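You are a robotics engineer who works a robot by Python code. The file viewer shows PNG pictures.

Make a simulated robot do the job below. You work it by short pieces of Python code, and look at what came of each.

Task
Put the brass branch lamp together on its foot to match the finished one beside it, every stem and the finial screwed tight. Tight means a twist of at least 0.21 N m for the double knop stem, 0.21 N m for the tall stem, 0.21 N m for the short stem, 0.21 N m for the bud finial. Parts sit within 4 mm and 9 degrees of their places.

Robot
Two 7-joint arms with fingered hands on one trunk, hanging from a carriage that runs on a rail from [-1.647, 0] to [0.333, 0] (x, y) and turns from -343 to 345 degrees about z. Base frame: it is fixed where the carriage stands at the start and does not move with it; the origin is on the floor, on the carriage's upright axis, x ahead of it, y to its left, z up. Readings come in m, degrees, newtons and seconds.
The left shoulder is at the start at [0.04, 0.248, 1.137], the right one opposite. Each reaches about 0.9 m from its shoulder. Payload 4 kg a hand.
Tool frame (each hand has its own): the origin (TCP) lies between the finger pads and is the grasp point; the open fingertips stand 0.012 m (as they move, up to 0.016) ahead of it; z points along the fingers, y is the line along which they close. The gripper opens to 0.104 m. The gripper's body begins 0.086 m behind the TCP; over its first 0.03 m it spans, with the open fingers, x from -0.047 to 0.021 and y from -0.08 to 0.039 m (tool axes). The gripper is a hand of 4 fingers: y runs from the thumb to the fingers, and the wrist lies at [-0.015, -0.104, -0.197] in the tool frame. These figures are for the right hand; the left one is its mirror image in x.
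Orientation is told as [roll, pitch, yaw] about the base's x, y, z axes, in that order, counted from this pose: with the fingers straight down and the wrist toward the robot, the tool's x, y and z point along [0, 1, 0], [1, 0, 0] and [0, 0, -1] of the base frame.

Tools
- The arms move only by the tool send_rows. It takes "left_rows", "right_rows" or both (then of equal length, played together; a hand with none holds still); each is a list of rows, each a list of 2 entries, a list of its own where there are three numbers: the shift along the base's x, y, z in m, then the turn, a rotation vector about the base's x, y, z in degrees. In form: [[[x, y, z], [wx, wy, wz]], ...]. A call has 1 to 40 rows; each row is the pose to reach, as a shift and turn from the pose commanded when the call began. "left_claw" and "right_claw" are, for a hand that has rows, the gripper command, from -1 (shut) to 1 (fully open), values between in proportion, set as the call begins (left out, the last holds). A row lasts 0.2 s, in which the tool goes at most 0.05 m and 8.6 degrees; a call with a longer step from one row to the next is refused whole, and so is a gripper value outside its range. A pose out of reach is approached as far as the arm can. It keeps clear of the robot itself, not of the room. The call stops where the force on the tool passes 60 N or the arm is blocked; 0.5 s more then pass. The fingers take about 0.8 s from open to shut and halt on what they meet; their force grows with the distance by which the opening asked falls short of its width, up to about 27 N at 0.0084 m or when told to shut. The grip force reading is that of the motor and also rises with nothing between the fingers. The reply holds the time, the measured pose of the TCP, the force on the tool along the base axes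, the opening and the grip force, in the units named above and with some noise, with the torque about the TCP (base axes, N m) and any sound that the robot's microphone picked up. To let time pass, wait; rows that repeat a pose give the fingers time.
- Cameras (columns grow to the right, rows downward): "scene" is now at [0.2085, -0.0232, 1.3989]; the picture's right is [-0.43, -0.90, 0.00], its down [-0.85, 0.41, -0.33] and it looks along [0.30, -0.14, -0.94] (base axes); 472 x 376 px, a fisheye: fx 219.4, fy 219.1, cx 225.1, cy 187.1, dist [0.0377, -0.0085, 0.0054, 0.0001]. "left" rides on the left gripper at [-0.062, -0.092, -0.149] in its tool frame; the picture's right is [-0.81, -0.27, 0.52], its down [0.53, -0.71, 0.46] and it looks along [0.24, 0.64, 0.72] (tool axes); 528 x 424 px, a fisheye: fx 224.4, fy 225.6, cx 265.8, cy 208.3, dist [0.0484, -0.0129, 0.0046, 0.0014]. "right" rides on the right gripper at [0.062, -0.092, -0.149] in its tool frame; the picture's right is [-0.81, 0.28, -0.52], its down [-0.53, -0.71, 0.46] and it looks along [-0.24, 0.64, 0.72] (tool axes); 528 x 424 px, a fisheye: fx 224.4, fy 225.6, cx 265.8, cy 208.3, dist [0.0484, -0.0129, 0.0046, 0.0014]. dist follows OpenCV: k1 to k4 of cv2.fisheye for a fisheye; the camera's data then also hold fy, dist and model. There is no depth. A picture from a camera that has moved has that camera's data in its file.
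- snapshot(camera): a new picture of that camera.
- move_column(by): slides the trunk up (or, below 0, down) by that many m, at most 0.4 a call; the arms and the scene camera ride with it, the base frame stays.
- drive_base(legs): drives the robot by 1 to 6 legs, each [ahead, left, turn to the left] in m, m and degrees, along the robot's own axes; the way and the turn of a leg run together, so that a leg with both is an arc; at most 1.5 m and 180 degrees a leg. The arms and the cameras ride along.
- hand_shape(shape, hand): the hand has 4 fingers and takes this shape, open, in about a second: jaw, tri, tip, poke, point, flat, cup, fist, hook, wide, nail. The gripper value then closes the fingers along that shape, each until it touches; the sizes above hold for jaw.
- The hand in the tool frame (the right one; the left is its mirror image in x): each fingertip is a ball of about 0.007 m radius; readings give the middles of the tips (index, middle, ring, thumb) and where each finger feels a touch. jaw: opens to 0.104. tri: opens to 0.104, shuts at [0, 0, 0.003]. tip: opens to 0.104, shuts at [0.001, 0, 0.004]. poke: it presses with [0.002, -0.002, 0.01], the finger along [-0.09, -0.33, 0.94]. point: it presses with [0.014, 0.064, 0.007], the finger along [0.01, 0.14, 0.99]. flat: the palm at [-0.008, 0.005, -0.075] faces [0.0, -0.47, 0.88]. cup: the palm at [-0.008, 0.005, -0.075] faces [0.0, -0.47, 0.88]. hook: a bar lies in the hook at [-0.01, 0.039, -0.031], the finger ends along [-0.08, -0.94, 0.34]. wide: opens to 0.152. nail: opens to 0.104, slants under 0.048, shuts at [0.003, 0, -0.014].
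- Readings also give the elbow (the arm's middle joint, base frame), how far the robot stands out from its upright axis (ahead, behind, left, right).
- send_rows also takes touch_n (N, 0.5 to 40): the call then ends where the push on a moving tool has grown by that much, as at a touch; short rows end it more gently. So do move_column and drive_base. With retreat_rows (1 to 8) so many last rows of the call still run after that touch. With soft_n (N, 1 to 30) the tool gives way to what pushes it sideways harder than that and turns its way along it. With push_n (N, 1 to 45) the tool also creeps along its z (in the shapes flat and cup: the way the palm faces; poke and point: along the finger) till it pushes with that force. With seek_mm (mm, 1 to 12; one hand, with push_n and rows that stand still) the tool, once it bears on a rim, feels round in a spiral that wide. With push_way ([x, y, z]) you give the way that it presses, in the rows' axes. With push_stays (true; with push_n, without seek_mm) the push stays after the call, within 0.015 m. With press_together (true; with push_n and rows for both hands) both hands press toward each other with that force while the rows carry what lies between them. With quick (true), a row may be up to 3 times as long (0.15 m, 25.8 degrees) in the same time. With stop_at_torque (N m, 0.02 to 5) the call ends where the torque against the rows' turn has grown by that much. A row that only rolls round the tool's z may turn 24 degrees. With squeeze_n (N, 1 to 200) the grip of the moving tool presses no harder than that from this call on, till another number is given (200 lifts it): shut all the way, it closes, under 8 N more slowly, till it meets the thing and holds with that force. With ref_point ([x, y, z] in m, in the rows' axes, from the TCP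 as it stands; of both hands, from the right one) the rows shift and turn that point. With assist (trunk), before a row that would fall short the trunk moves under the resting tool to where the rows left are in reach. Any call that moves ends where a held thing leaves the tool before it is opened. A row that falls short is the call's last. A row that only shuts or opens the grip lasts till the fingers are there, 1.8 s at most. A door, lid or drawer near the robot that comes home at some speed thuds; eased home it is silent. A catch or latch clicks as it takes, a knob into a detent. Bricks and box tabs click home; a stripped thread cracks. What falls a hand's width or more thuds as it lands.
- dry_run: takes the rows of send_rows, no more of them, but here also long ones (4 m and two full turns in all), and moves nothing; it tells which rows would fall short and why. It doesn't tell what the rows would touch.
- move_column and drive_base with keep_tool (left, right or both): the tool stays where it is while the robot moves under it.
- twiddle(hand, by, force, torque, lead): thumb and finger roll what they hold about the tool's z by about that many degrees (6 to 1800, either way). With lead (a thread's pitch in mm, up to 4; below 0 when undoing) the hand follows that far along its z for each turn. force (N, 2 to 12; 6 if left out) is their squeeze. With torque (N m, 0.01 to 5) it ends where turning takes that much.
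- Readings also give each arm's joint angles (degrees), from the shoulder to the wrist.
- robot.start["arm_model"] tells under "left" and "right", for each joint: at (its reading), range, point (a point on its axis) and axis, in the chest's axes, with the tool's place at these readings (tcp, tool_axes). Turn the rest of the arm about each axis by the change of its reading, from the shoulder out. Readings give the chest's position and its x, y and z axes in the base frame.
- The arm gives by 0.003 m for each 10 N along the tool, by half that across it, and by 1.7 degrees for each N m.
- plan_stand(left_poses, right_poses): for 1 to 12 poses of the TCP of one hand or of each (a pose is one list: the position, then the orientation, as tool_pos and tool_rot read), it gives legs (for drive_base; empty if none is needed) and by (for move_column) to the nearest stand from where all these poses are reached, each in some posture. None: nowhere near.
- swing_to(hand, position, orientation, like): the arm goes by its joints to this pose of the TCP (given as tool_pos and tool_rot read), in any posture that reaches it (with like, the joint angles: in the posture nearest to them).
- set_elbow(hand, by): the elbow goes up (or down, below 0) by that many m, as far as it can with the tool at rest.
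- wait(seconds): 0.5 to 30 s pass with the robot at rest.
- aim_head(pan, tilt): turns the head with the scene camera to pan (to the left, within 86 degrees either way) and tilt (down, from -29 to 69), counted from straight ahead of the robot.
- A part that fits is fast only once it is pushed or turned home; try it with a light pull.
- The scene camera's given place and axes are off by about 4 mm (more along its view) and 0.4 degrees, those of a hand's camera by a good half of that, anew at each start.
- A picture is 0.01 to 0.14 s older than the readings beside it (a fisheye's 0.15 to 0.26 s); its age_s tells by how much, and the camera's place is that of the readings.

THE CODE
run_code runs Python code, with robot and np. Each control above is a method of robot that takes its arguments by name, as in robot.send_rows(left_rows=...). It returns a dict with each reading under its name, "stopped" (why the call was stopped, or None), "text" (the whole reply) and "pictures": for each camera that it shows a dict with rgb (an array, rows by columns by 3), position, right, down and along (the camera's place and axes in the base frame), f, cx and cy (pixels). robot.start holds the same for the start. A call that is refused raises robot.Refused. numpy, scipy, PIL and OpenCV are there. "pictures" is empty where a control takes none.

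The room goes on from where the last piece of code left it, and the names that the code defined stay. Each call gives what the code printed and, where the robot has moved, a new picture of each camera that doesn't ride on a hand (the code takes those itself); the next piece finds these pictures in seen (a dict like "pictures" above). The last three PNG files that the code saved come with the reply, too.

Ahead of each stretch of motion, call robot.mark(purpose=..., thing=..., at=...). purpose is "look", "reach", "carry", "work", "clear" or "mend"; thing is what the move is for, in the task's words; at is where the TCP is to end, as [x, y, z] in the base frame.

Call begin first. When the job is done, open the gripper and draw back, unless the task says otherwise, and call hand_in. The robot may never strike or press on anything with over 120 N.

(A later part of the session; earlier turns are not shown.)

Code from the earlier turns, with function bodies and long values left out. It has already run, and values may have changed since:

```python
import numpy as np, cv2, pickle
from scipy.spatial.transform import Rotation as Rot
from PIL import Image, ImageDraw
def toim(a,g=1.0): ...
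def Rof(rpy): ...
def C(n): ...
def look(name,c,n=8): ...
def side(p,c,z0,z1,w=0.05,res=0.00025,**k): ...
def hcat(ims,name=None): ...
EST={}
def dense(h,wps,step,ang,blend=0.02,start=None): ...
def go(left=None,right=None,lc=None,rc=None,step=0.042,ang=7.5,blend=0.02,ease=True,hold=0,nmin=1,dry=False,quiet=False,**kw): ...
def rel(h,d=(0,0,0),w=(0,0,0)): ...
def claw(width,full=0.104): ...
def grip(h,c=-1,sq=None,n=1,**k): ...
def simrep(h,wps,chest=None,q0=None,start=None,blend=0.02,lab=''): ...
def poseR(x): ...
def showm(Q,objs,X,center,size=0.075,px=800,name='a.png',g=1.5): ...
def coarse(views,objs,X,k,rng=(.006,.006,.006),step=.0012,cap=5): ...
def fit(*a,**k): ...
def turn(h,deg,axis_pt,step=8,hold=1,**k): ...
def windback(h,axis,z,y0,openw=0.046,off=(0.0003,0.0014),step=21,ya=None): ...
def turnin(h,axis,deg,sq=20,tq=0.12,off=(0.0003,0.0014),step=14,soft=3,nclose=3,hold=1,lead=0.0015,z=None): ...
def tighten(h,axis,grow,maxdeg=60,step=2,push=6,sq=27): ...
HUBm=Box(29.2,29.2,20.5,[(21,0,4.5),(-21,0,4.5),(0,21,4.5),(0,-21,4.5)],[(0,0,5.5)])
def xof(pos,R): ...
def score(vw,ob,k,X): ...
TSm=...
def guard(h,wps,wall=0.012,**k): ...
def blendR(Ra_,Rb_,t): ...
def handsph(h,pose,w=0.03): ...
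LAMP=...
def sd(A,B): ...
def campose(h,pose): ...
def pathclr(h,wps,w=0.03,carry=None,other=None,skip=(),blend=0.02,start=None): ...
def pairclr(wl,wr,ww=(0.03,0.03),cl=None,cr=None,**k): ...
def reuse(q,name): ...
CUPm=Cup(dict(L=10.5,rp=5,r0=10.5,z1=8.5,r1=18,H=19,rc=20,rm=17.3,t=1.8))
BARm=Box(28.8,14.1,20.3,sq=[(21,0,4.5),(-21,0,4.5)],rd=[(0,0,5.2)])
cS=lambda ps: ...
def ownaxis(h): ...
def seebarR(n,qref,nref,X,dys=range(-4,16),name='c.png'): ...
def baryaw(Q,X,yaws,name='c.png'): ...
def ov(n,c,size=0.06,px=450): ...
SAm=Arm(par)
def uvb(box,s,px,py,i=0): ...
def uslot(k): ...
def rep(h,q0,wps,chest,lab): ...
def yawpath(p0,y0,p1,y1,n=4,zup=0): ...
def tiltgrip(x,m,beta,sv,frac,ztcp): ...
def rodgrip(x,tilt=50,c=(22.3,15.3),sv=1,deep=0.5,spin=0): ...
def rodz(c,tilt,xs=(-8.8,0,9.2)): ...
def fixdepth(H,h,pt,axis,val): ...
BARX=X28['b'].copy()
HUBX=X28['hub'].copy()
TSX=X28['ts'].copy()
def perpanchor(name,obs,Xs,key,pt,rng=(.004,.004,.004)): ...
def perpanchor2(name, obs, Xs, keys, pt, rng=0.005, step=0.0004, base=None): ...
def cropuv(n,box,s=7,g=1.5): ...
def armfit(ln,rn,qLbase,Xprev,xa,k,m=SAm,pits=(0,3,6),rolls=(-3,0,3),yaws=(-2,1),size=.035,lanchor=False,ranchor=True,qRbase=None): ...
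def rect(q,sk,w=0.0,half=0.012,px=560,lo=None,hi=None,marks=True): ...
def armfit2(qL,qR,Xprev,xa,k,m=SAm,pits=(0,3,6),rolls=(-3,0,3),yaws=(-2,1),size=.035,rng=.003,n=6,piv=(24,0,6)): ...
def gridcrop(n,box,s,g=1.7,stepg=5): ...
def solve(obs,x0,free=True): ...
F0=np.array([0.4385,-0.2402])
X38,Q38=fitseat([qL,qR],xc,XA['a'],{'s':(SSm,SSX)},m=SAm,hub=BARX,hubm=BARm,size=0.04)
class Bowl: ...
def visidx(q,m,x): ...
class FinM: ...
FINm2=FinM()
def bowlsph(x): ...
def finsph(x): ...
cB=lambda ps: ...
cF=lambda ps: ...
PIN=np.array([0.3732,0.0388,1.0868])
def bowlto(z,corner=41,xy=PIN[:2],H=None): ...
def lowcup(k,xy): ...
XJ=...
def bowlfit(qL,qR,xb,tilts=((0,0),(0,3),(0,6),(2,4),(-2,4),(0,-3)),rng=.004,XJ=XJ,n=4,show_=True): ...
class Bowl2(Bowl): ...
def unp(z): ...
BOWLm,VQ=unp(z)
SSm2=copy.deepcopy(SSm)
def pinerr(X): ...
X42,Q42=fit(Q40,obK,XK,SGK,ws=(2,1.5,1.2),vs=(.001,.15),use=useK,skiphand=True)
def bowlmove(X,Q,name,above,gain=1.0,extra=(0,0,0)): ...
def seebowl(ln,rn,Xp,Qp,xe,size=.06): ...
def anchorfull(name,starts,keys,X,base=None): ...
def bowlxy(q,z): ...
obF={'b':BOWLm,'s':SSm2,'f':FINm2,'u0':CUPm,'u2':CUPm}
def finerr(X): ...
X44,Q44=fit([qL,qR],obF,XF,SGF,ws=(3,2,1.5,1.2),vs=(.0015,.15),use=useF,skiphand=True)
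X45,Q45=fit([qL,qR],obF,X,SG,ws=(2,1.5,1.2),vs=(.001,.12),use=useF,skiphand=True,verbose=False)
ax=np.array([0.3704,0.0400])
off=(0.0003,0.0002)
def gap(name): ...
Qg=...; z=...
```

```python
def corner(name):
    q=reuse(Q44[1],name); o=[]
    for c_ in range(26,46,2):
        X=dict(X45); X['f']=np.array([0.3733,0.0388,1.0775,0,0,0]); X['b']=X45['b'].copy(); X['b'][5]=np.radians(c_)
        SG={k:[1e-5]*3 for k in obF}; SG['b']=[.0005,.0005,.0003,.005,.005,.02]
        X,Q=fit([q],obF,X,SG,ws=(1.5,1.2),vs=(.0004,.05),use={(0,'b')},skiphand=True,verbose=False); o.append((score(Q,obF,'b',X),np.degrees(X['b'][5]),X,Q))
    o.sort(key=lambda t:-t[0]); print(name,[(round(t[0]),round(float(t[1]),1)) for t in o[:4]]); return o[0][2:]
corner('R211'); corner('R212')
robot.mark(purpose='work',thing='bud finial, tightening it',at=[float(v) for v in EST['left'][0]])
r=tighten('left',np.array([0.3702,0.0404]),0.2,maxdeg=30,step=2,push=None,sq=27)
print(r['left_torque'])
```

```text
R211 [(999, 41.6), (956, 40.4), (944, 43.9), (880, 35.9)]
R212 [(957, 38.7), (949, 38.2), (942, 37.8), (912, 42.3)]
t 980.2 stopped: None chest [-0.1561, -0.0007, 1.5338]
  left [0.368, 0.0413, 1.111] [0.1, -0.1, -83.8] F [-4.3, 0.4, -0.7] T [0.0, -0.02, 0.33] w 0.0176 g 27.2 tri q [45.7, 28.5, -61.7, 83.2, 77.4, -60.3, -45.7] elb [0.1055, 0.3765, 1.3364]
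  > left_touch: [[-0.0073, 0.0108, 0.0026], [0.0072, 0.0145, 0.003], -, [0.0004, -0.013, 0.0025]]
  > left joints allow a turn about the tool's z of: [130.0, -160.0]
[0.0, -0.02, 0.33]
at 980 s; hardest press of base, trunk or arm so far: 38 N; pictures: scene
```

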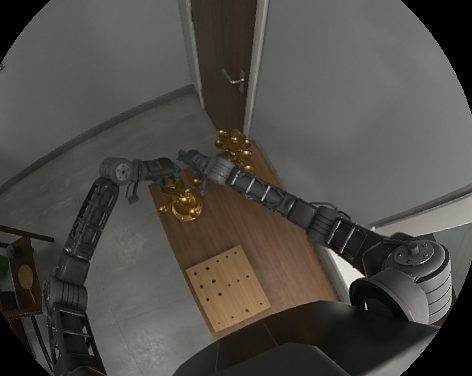

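```python
robot.mark(purpose='clear',thing='bud finial',at=[0.33,0.14,1.17])
r=grip('left',claw(0.05),n=2); print(r['left_torque'])
look('R213','right'); look('L213','left')
Xc_,Qc_=corner('R213')
a_=showm(Qc_,obF,Xc_,PIN-[0,0,.012],size=.06,px=900,name=None); hcat([a_,ov('L213',np.array([0.373,0.039,1.02]),0.13,900)],'b.png');
```

```text
t 982.0 stopped: None chest [-0.1557, -0.0006, 1.5338]
  left [0.3677, 0.0404, 1.1108] [0.1, -0.1, -83.8] F [-0.2, 0.3, 0.0] T [0.0, 0.01, 0.0] w 0.0505 g 0.1 tri q [45.7, 28.5, -61.6, 83.2, 77.4, -60.4, -45.7] elb [0.1057, 0.3769, 1.3358]
  > left_mean force: [-1.19, 0.3, 0.3]
  > left joints allow a turn about the tool's z of: [130.0, -160.0]
  tips [[-0.009, 0.0318, 0.0041], [0.0087, 0.032, 0.0033], [0.0255, -0.007, -0.056], [-0.0002, -0.0331, 0.0033]]
[0.0, 0.01, 0.0]
R213 [(995, 33.9), (988, 33.6), (939, 35.1), (938, 39.4)]
at 982 s; hardest press of base, trunk or arm so far: 38 N; pictures: scene, b.png
```

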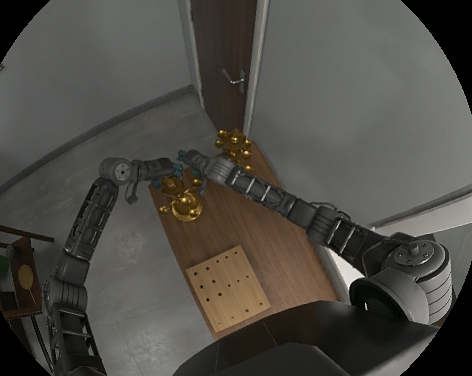

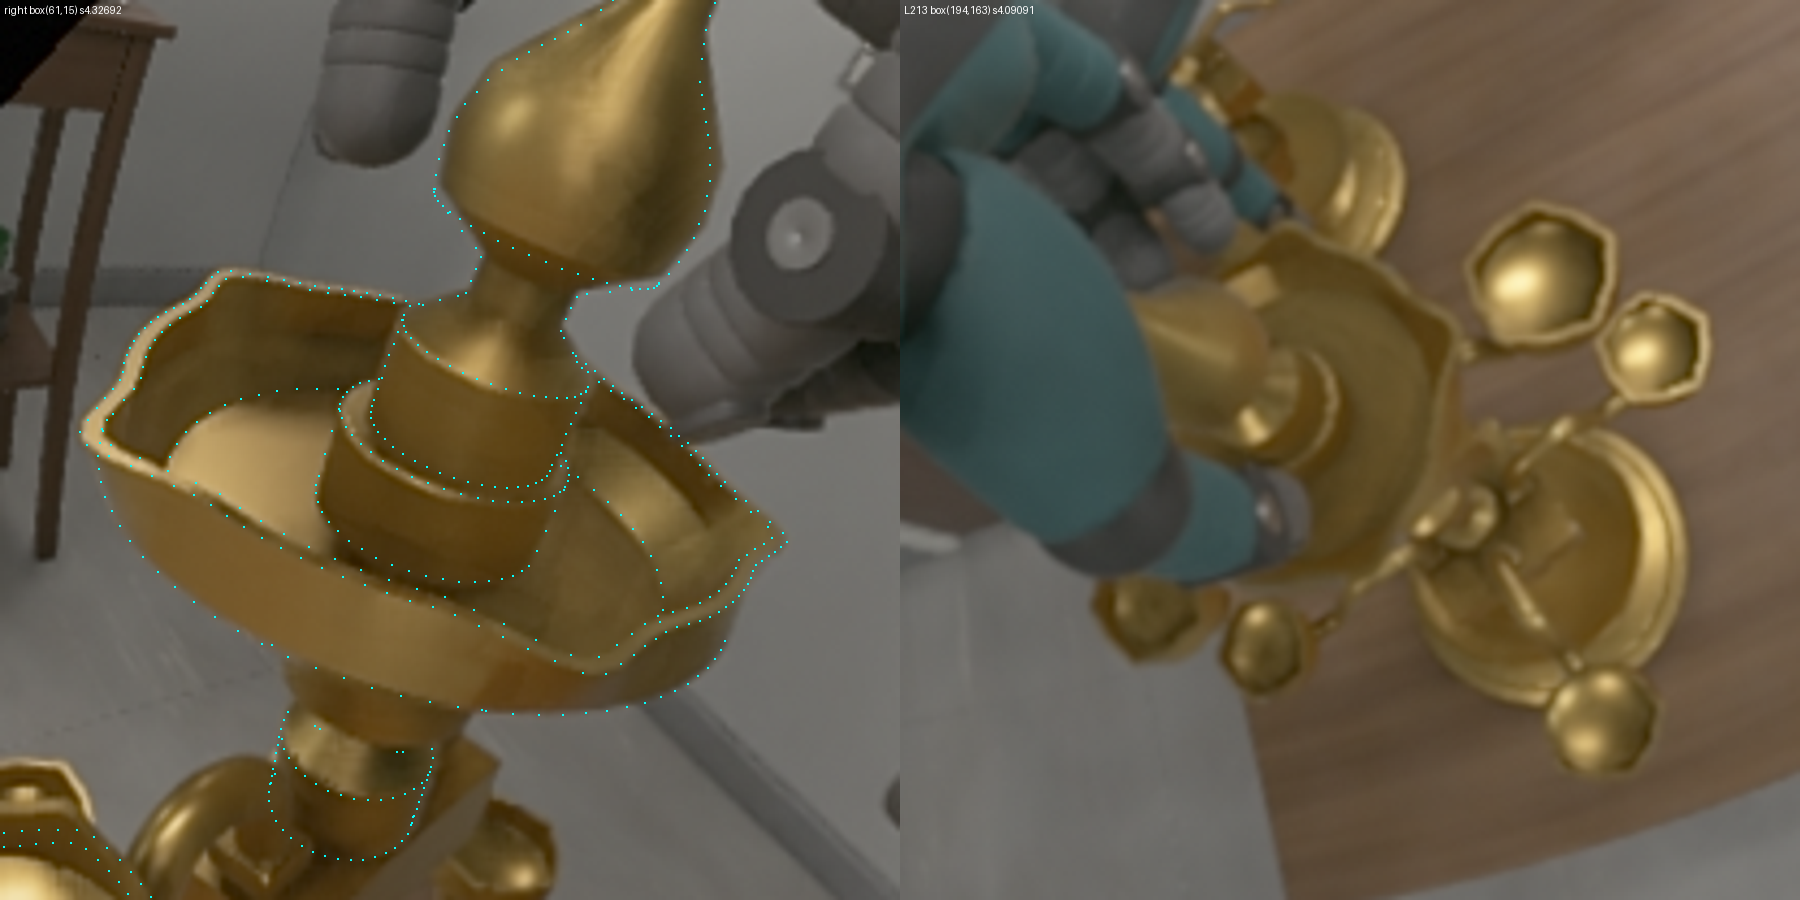

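```python
XFI=np.array([0.3733,0.0388,1.0775,0,0,0]); LAMP['fin']=finsph(XFI)
upL=rel('left',(0,0,0.06)); eL=(np.array([0.23,0.2,1.06]),Rof([0,-18,-55]))
wL=[upL,(np.array([0.3,0.14,1.16]),blendR(upL[1],eL[1],0.5)),eL]
simrep('left',wL); pathclr('left',wL,w=0.05,blend=0.012,skip=('fin',))
PP,RR,c=dense('left',wL,0.042,7.5,0.012); print('to finial',[round(sd(handsph('left',(PP[i],RR[i].as_matrix()),0.05),LAMP['fin'])*1e3) for i in range(0,len(PP),len(PP)//16)])
for p_,r_ in (([0.22,-0.12,0.98],[0,-15,0]),([0.22,-0.1,0.98],[0,-15,-10]),([0.2,-0.1,1.0],[0,-20,-5]),([0.22,-0.09,0.96],[5,-20,-10])):
    eR=(np.array(p_),Rof(r_)); wR=[(np.array([0.37,-0.105,1.0]),blendR(EST['right'][1],eR[1],0.4)),eR]
    simrep('right',wR,lab=str(p_)); pathclr('right',wR,w=0.097,blend=0.015)
    c_,a_=campose('right',eR); print('   cam',np.round(c_,3),[round(float(np.degrees(np.arccos((np.array(t)-c_)@a_/np.linalg.norm(np.array(t)-c_))))) for t in([0.373,0.039,1.15],[0.373,0.039,0.8],[0.4385,-0.24,1.15])])
c_,a_=campose('left',eL); print('left cam',np.round(c_,3),[round(float(np.degrees(np.arccos((np.array(t)-c_)@a_/np.linalg.norm(np.array(t)-c_))))) for t in([0.373,0.039,1.15],[0.373,0.039,0.8],[0.4385,-0.24,1.15])])
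```

```text
left clr wall/table/lamp [0.539 0.372 0.315] end elbow [-0.079  0.54   1.394] q [  7.  68. -52. 113.  92. -11. -49.] margin j4 29
left hand-lamp/fin/zmin[/load-lamp/zmin][/other] [0.02  0.194 1.04 ] at [0.   0.   0.99]
to finial [8, 11, 18, 22, 14, 13, 26, 42, 58, 74, 85, 93, 101, 112, 125, 139]
[0.22, -0.12, 0.98] right clr wall/table/lamp [0.05  0.273 0.06 ] end elbow [-0.246 -0.266  1.236] q [-29.   5. -21. 108. -38. -34.  41.] margin j2 28
right hand-lamp/fin/zmin[/load-lamp/zmin][/other] [0.043 0.055 0.956] at [0.   0.51 0.99]
   cam [ 0.093 -0.058  1.1  ] [54, 31, 41]
[0.22, -0.1, 0.98] right clr wall/table/lamp [0.065 0.273 0.06 ] end elbow [-0.248 -0.213  1.238] q [-29.  -4. -22. 105. -54. -38.  53.] margin j2 19
right hand-lamp/fin/zmin[/load-lamp/zmin][/other] [0.043 0.055 0.956] at [0.   0.5  0.99]
   cam [ 0.105 -0.017  1.1  ] [56, 33, 40]
[0.2, -0.1, 1.0] right clr wall/table/lamp [0.061 0.28  0.06 ] end elbow [-0.286 -0.199  1.261] q [-37.  -7. -19. 110. -58. -27.  49.] margin j2 16
right hand-lamp/fin/zmin[/load-lamp/zmin][/other] [0.043 0.061 0.971] at [0.   0.41 0.99]
   cam [ 0.069 -0.026  1.109] [48, 32, 35]
[0.22, -0.09, 0.96] right clr wall/table/lamp [0.063 0.238 0.06 ] end elbow [-0.261 -0.142  1.262] q [-34. -18. -10. 100. -63. -16.  52.] margin j2 5
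right hand-lamp/fin/zmin[/load-lamp/zmin][/other] [0.043 0.055 0.931] at [0.   0.52 0.99]
   cam [ 0.092 -0.018  1.073] [54, 31, 41]
left cam [0.103 0.274 1.173] [27, 18, 33]
at 982 s; hardest press of base, trunk or arm so far: 38 N; pictures: none, as the robot has not moved
```

```python
upL=rel('left',(0,0,0.068)); eL=(np.array([0.24,0.19,1.07]),Rof([0,-10,-55])); wL=[upL,(np.array([0.3,0.13,1.165]),blendR(upL[1],eL[1],0.5)),eL]
eR=(np.array([0.22,-0.11,1.0]),Rof([0,-18,0])); wR=[(np.array([0.37,-0.105,1.0]),blendR(EST['right'][1],eR[1],0.4)),eR]
guard('right',wR,wall=0.035); simrep('left',wL); pairclr(wL,wR,ww=(0.05,0.097),blend=0.012,step=0.035)
d=go(left=wL,right=wR,blend=0.012,step=0.035,dry=True); assert 'every row is in reach' in d['text']
robot.mark(purpose='clear',thing='finished lamp, both hands drawn back',at=[float(v) for v in eL[0]])
r=go(left=wL,right=wR,blend=0.012,step=0.035,hold=1)
look('L214','left',12); look('R214','right',12); look('S214','scene',12)
hcat([side(C('L214'),PIN,0.74,1.17,0.14,0.0004,lab='built, left cam'),side(C('R214'),PIN,0.74,1.17,0.14,0.0004,lab='built, right cam'),side(C('R214'),F0,0.74,1.17,0.14,0.0004,lab='finished, right cam')],'b.png')
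hcat([toim(C('L214')['rgb'],1.3).resize((950,763)),toim(C('R214')['rgb'],1.3).resize((950,763))],'c.png');
```

```text
right clr [0.052 0.285 0.06 ] q [-31.   2. -21. 111. -42. -32.  41.] elb [-0.259 -0.25   1.241] margin j2 25 min|j6| 31
 left clr wall/table/lamp [0.539 0.393 0.315] end elbow [-0.061  0.533  1.387] q [ 14.  66. -54. 116.  63. -24. -18.] margin j4 28
10 rows; hand-hand [ 45  77 113 145 167 184 195 208 224 230]
10 rows: every row is in reach
left fingertips at the last pose, as now bent (base frame): [[0.252, 0.158, 1.072], [0.267, 0.168, 1.072], [0.252, 0.217, 1.124], [0.223, 0.216, 1.061]]
right fingertips at the last pose, as now bent (base frame): [[0.276, -0.101, 1.015], [0.277, -0.119, 1.014], [0.197, -0.135, 1.05], [0.166, -0.11, 0.98]]
t 984.7 stopped: None chest [-0.1558, -0.0006, 1.534]
  left [0.2418, 0.1893, 1.0688] [0.1, -10.0, -55.5] F [-0.1, -0.2, -1.0] T [-0.01, 0.03, 0.02] w 0.0505 g 0.1 tri q [13.0, 65.0, -52.7, 115.1, 64.6, -24.3, -19.8] elb [-0.0623, 0.5303, 1.3826]
  right [0.222, -0.1094, 0.9996] [0.0, -18.1, 0.0] F [-0.2, -0.1, 1.6] T [-0.04, -0.04, 0.04] w 0.0969 g 0.0 tri q [-26.4, 11.8, -28.2, 110.5, -44.8, -38.9, 53.8] elb [-0.2354, -0.3013, 1.2343]
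  > left joints allow a turn about the tool's z of: [220.0, 0.0]
  > right joints allow a turn about the tool's z of: [30.0, -300.0]
at 985 s; hardest press of base, trunk or arm so far: 38 N; pictures: scene, c.png
```

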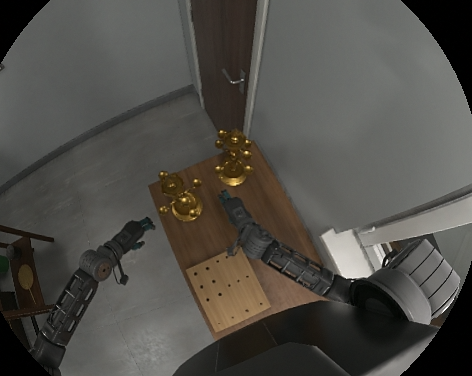

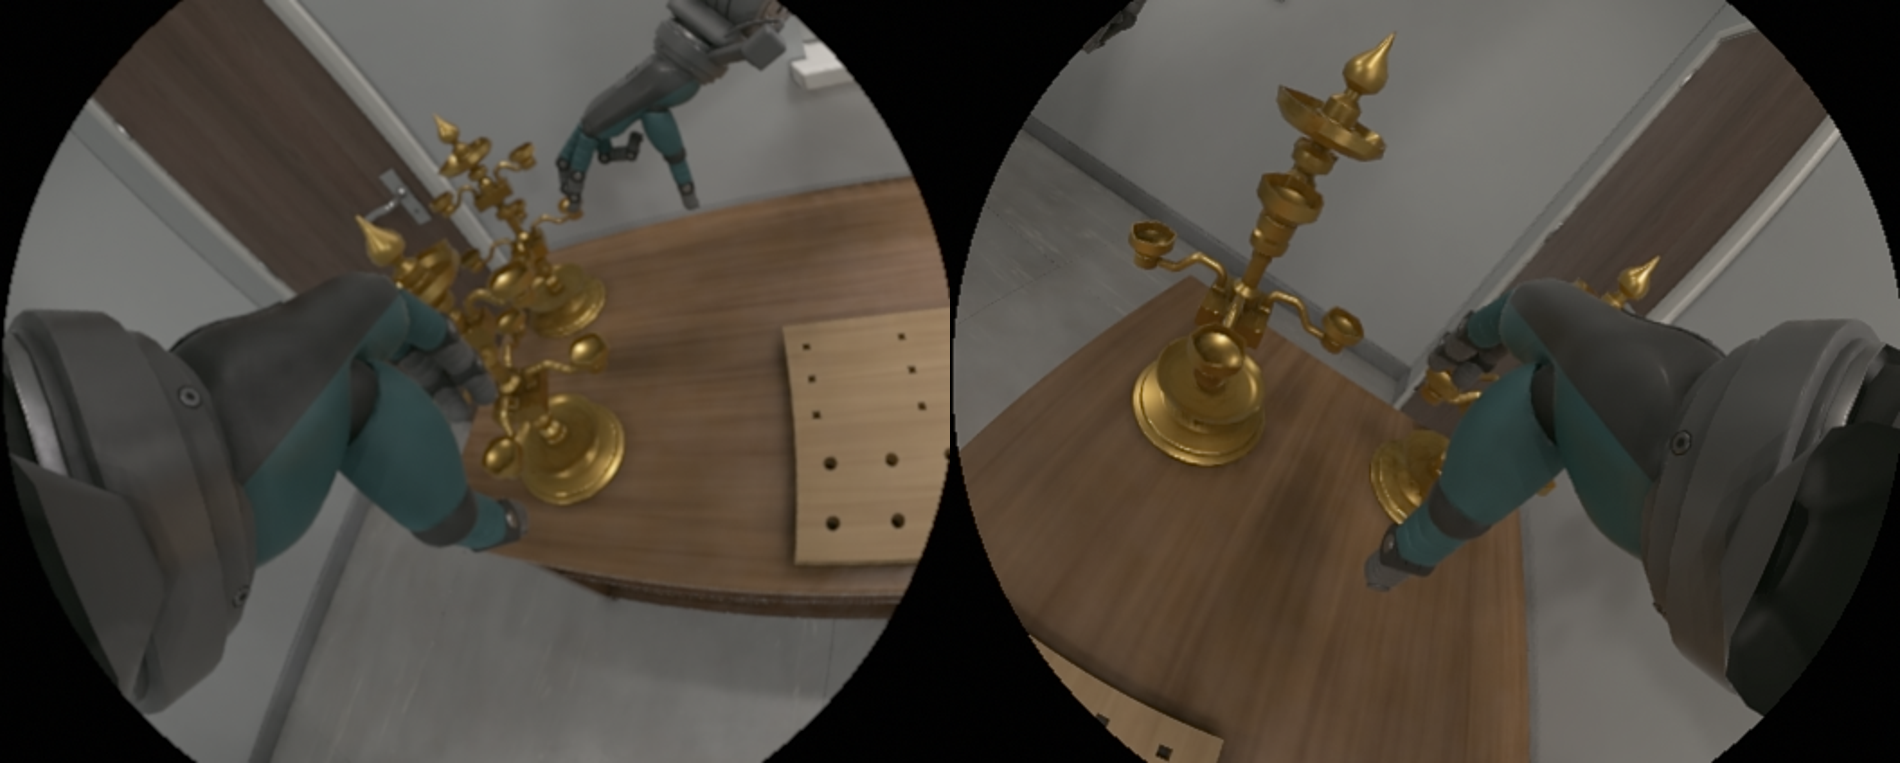

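```python
ims=[side(C('R214'),PIN,0.72,1.17,0.13,0.00045,lab='built, right cam'),side(C('L214'),PIN,0.72,1.17,0.13,0.00045,lab='built, left cam'),side(C('L214'),F0,0.72,1.17,0.13,0.00045,lab='finished, left cam')]
W=sum(i.size[0] for i in ims); im=Image.new('RGB',(W,ims[0].size[1])); x=0
for i in ims: im.paste(i,(x,0)); x+=i.size[0]
im.save('b.png')
obZ={'hub':HUBm,'bar':BARm,'b':BOWLm,'f':FINm2,'s':SSm2,'ts':TSm,'u0':CUPm,'u2':CUPm,'l0':CUPm,'l1':CUPm,'l2':CUPm,'l3':CUPm,'n':SAm,'a':SAm}
XZ={'hub':HUBX,'bar':BARX,'b':Xc_['b'],'f':XFI,'s':X42['s'],'ts':TSX,'u0':X42['u0'],'u2':X42['u2'],'l0':XJ['l0'],'l1':X42['l1'],'l2':XJ['l2'],'l3':X42['l3'],'n':X42['n'],'a':X38['a']}
ks=('hub','bar','b','f','u2','l1','l2','l3')
vw=[perpanchor2(n,obZ,XZ,ks,np.array([0.373,0.039,1.0]),rng=.006,step=.0006) for n in('R214','L214')]
SG={k:[.001,.001,.001,.02,.02,.04] for k in obZ}; SG['hub']=SG['bar']=[.0007,.0007,.0005,.005,.005,.03]
XZ2,QZ=fit(vw,obZ,XZ,SG,ws=(2,1.5,1.2),vs=(.0015,.15),skiphand=True)
showm(QZ,obZ,XZ2,np.array([0.373,0.039,1.0]),size=.15,px=950,name='c.png');
```

```text
R214 shift [ 0.9 -1.6  1.1] score 2678
L214 shift [ 1.3 -0.4  2. ] score 2083
  hub [0.3726 0.0396 0.8844] tilt [ 0.1 -0.  17.1] sd [0.4 0.3 0.3] [0.3 0.3 0.4]
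  bar [0.3729 0.0394 0.9921] tilt [ 0.   0.1 20. ] sd [0.5 0.4 0.4] [0.3 0.3 0.9]
  b [0.372  0.0391 1.0612] tilt [ 0.9  0.8 34.2] sd [0.5 0.4 0.3] [0.3 0.3 1. ]
  f [0.3718 0.0385 1.0774] tilt [0.2 0.9 0. ] sd [0.5 0.4 0.3] [0.4 0.6 2.3]
  s [0.3734 0.0391 1.0113] tilt [0.6 0.2 0. ] sd [0.6 0.5 0.5] [1.  1.  2.3]
  ts [0.3737 0.0386 0.9051] tilt [-0.4  0.1 -0. ] sd [0.5 0.4 0.5] [0.8 0.8 2.3]
  u0 [0.438  0.0655 1.021 ] tilt [0.4 1.8 2.6] sd [1.  0.7 0.4] [0.8 0.9 2.3]
  u2 [0.306  0.0146 1.0208] tilt [   0.7   -2.2 -176.2] sd [0.5 0.4 0.3] [0.6 0.5 1.8]
  l0 [0.4619 0.0682 0.9158] tilt [ 0.1 -0.  -1.1] sd [0.9 0.8 0.6] [1.1 1.1 2.3]
  l1 [0.3456 0.1276 0.9141] tilt [-0.  -0.1 88.4] sd [0.5 0.4 0.4] [0.7 0.7 1.5]
  l2 [0.2833 0.0088 0.9151] tilt [  0.3   0.6 179.3] sd [0.4 0.4 0.4] [0.6 0.6 1.6]
  l3 [ 0.4014 -0.0485  0.9136] tilt [  0.   -1.8 268.2] sd [0.6 0.5 0.5] [0.7 0.8 2.1]
  n [0.353  0.0329 1.0125] tilt [   0.4   -1.8 -157.3] sd [0.5 0.5 0.5] [0.9 0.6 0.7]
  a [0.3925 0.047  1.0123] tilt [ 0.2  2.1 19.8] sd [1.  0.9 0.9] [1.1 1.1 1.6]
  pts [(0, 'hub', 146, 0.35), (0, 'bar', 9, 0.38), (0, 'b', 157, 0.26), (0, 'f', 86, 0.36), (0, 's', 22, 0.49), (0, 'ts', 69, 0.45), (0, 'u0', 36, 0.25), (0, 'u2', 82, 0.31), (0, 'l0', 20, 0.49), (0, 'l1', 77, 0.47), (0, 'l2', 140, 0.32), (0, 'l3', 79, 0.41), (0, 'n', 22, 0.2), (0, 'a', 4, 0.09), (1, 'hub', 186, 0.4), (1, 'bar', 60, 0.26), (1, 'b', 152, 0.37), (1, 'f', 138, 0.37), (1, 's', 21, 0.21), (1, 'ts', 88, 0.31), (1, 'u2', 103, 0.45), (1, 'l1', 154, 0.47), (1, 'l2', 119, 0.35), (1, 'l3', 106, 0.42), (1, 'n', 83, 0.33)]
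at 985 s; hardest press of base, trunk or arm so far: 38 N; pictures: b.png, c.png
```

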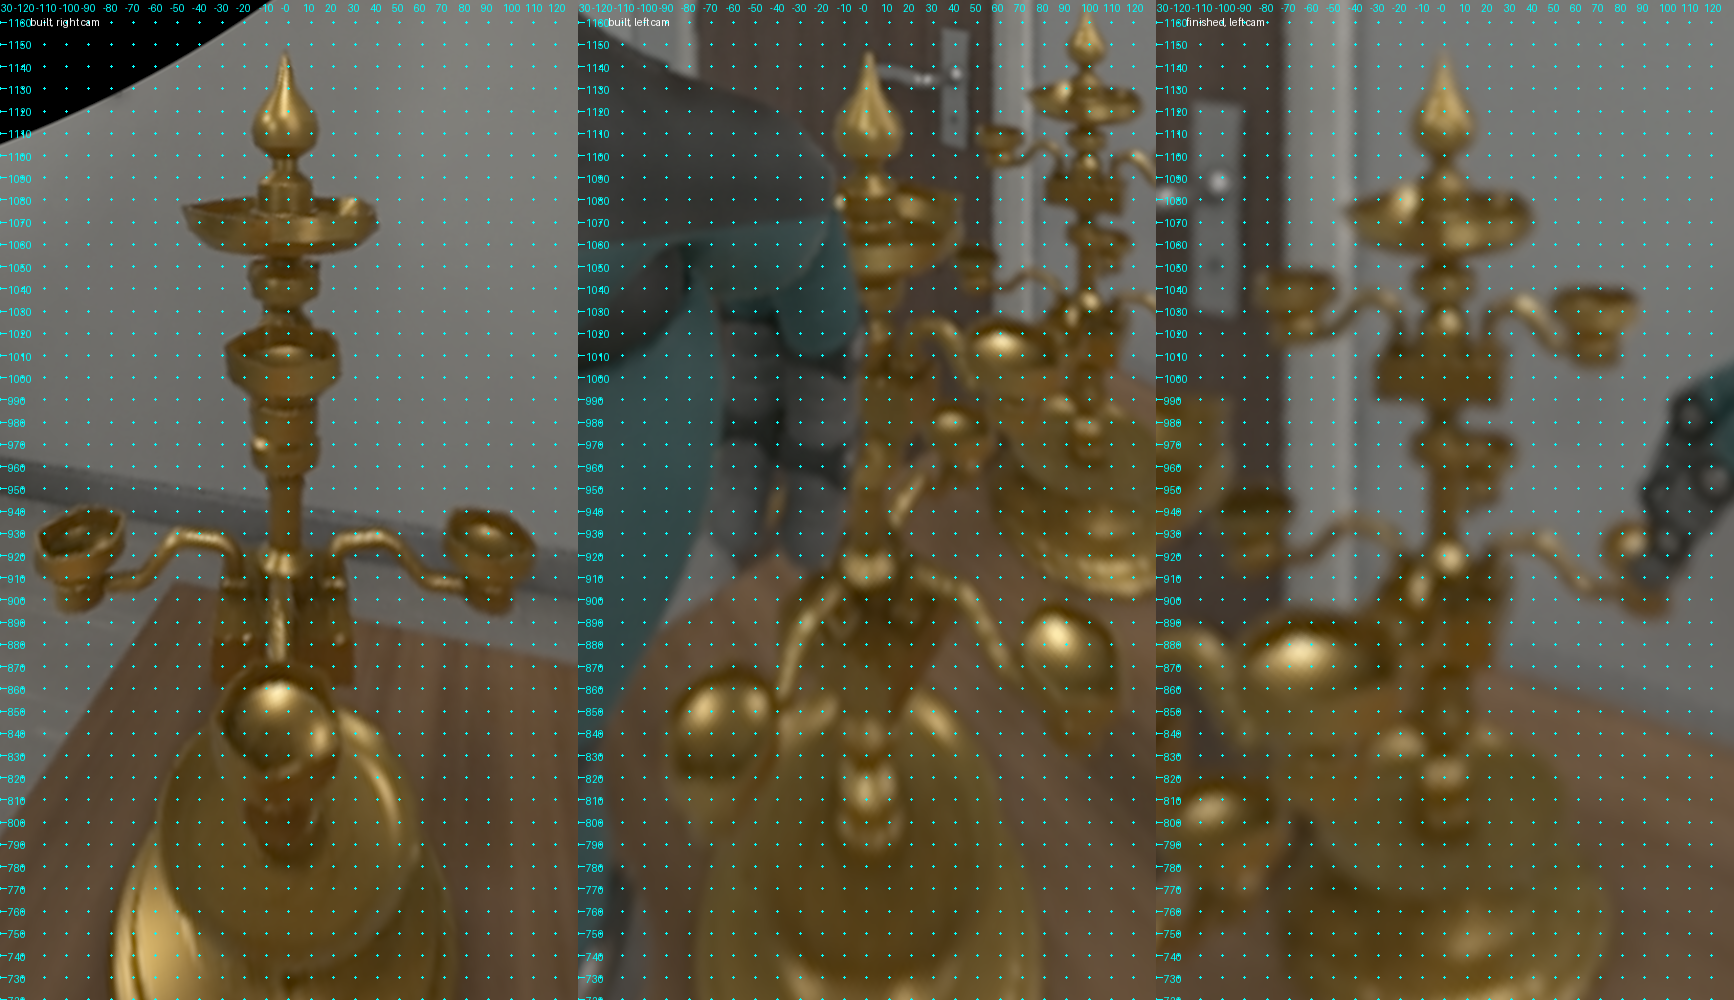

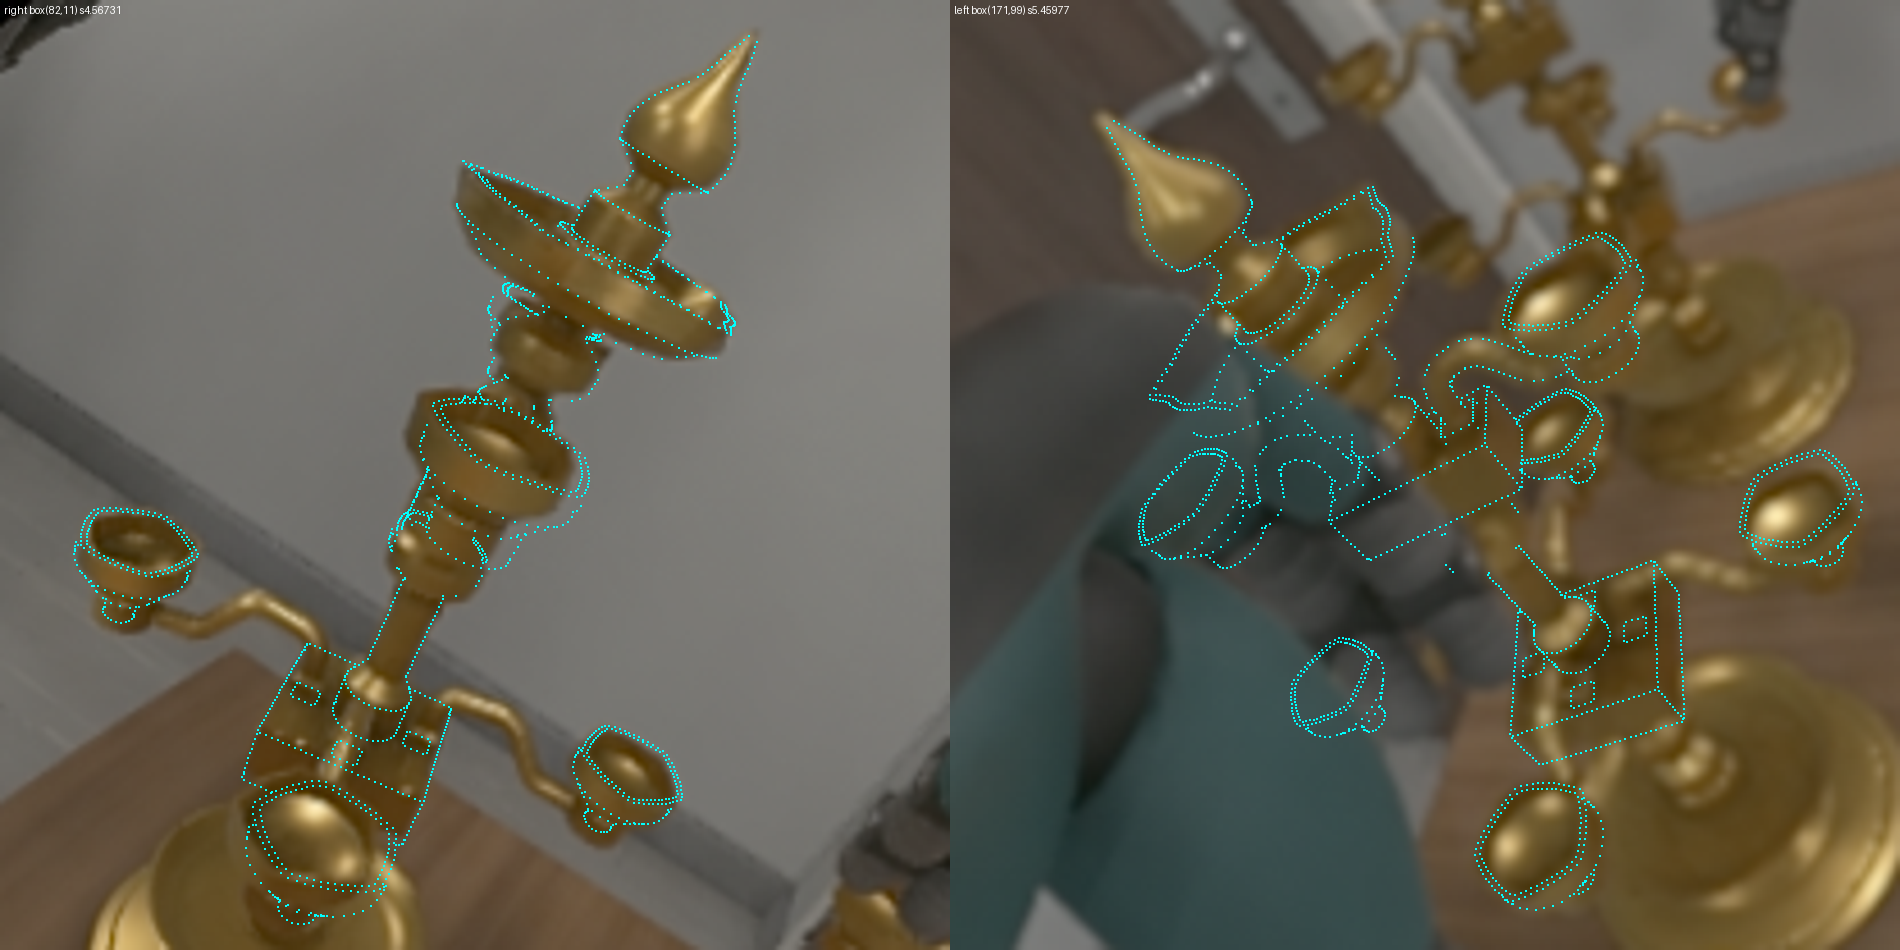

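```python
def turned(X,keys,deg):
    Rz=Rot.from_rotvec([0,0,deg],degrees=True).as_matrix(); c=np.array([0.3728,0.0394,0]); Y=dict(X)
    for k in keys: x=np.array(list(X[k])+[0]*(6-len(X[k])),float); Y[k]=xof(c+Rz@(x[:3]-c),Rz@poseR(x))
    return Y
low=('hub','l0','l1','l2','l3'); upp=('bar','u0','u2','n','a')
vw=[perpanchor2(n,obZ,XZ,('b','f','ts'),np.array([0.373,0.039,1.05]),rng=.006,step=.0005) for n in('R214','L214')]+[perpanchor2('L213',obZ,XZ,('b','f'),np.array([0.373,0.039,1.08]),rng=.006,step=.0005)]
for nm,keys_ in(('lower',low),('upper',upp)):
    for j,q in enumerate(vw):
        o=[]
        for dg in np.arange(-6,2.1,.5):
            Y=turned(XZ,keys_,dg); o.append((sum(score([q],obZ,k,Y) for k in keys_),dg))
        o.sort(reverse=True); print(nm,j,[(round(a),float(b)) for a,b in o[:4]])
```

```text
R214 shift [ 0.6 -1.4  1. ] score 1294
L214 shift [1.4 0.1 2.3] score 1122
L213 shift [ 2.5 -2.9  2.5] score 803
lower 0 [(2294, -3.0), (2293, -3.5), (2281, -2.5), (2268, -1.5)]
lower 1 [(1887, -3.0), (1879, -3.5), (1875, -2.5), (1859, -4.0)]
lower 2 [(1636, -3.0), (1636, -2.0), (1624, -2.5), (1619, -3.5)]
upper 0 [(1016, -4.0), (986, -3.5), (940, -4.5), (903, -3.0)]
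upper 1 [(914, -3.5), (911, -3.0), (904, -2.5), (903, -4.0)]
upper 2 [(1012, -5.0), (1005, -3.0), (998, -4.5), (982, -3.5)]
at 985 s; hardest press of base, trunk or arm so far: 38 N; pictures: none, as the robot has not moved
```

Request:
hand_in()

```text
Handed in.
```

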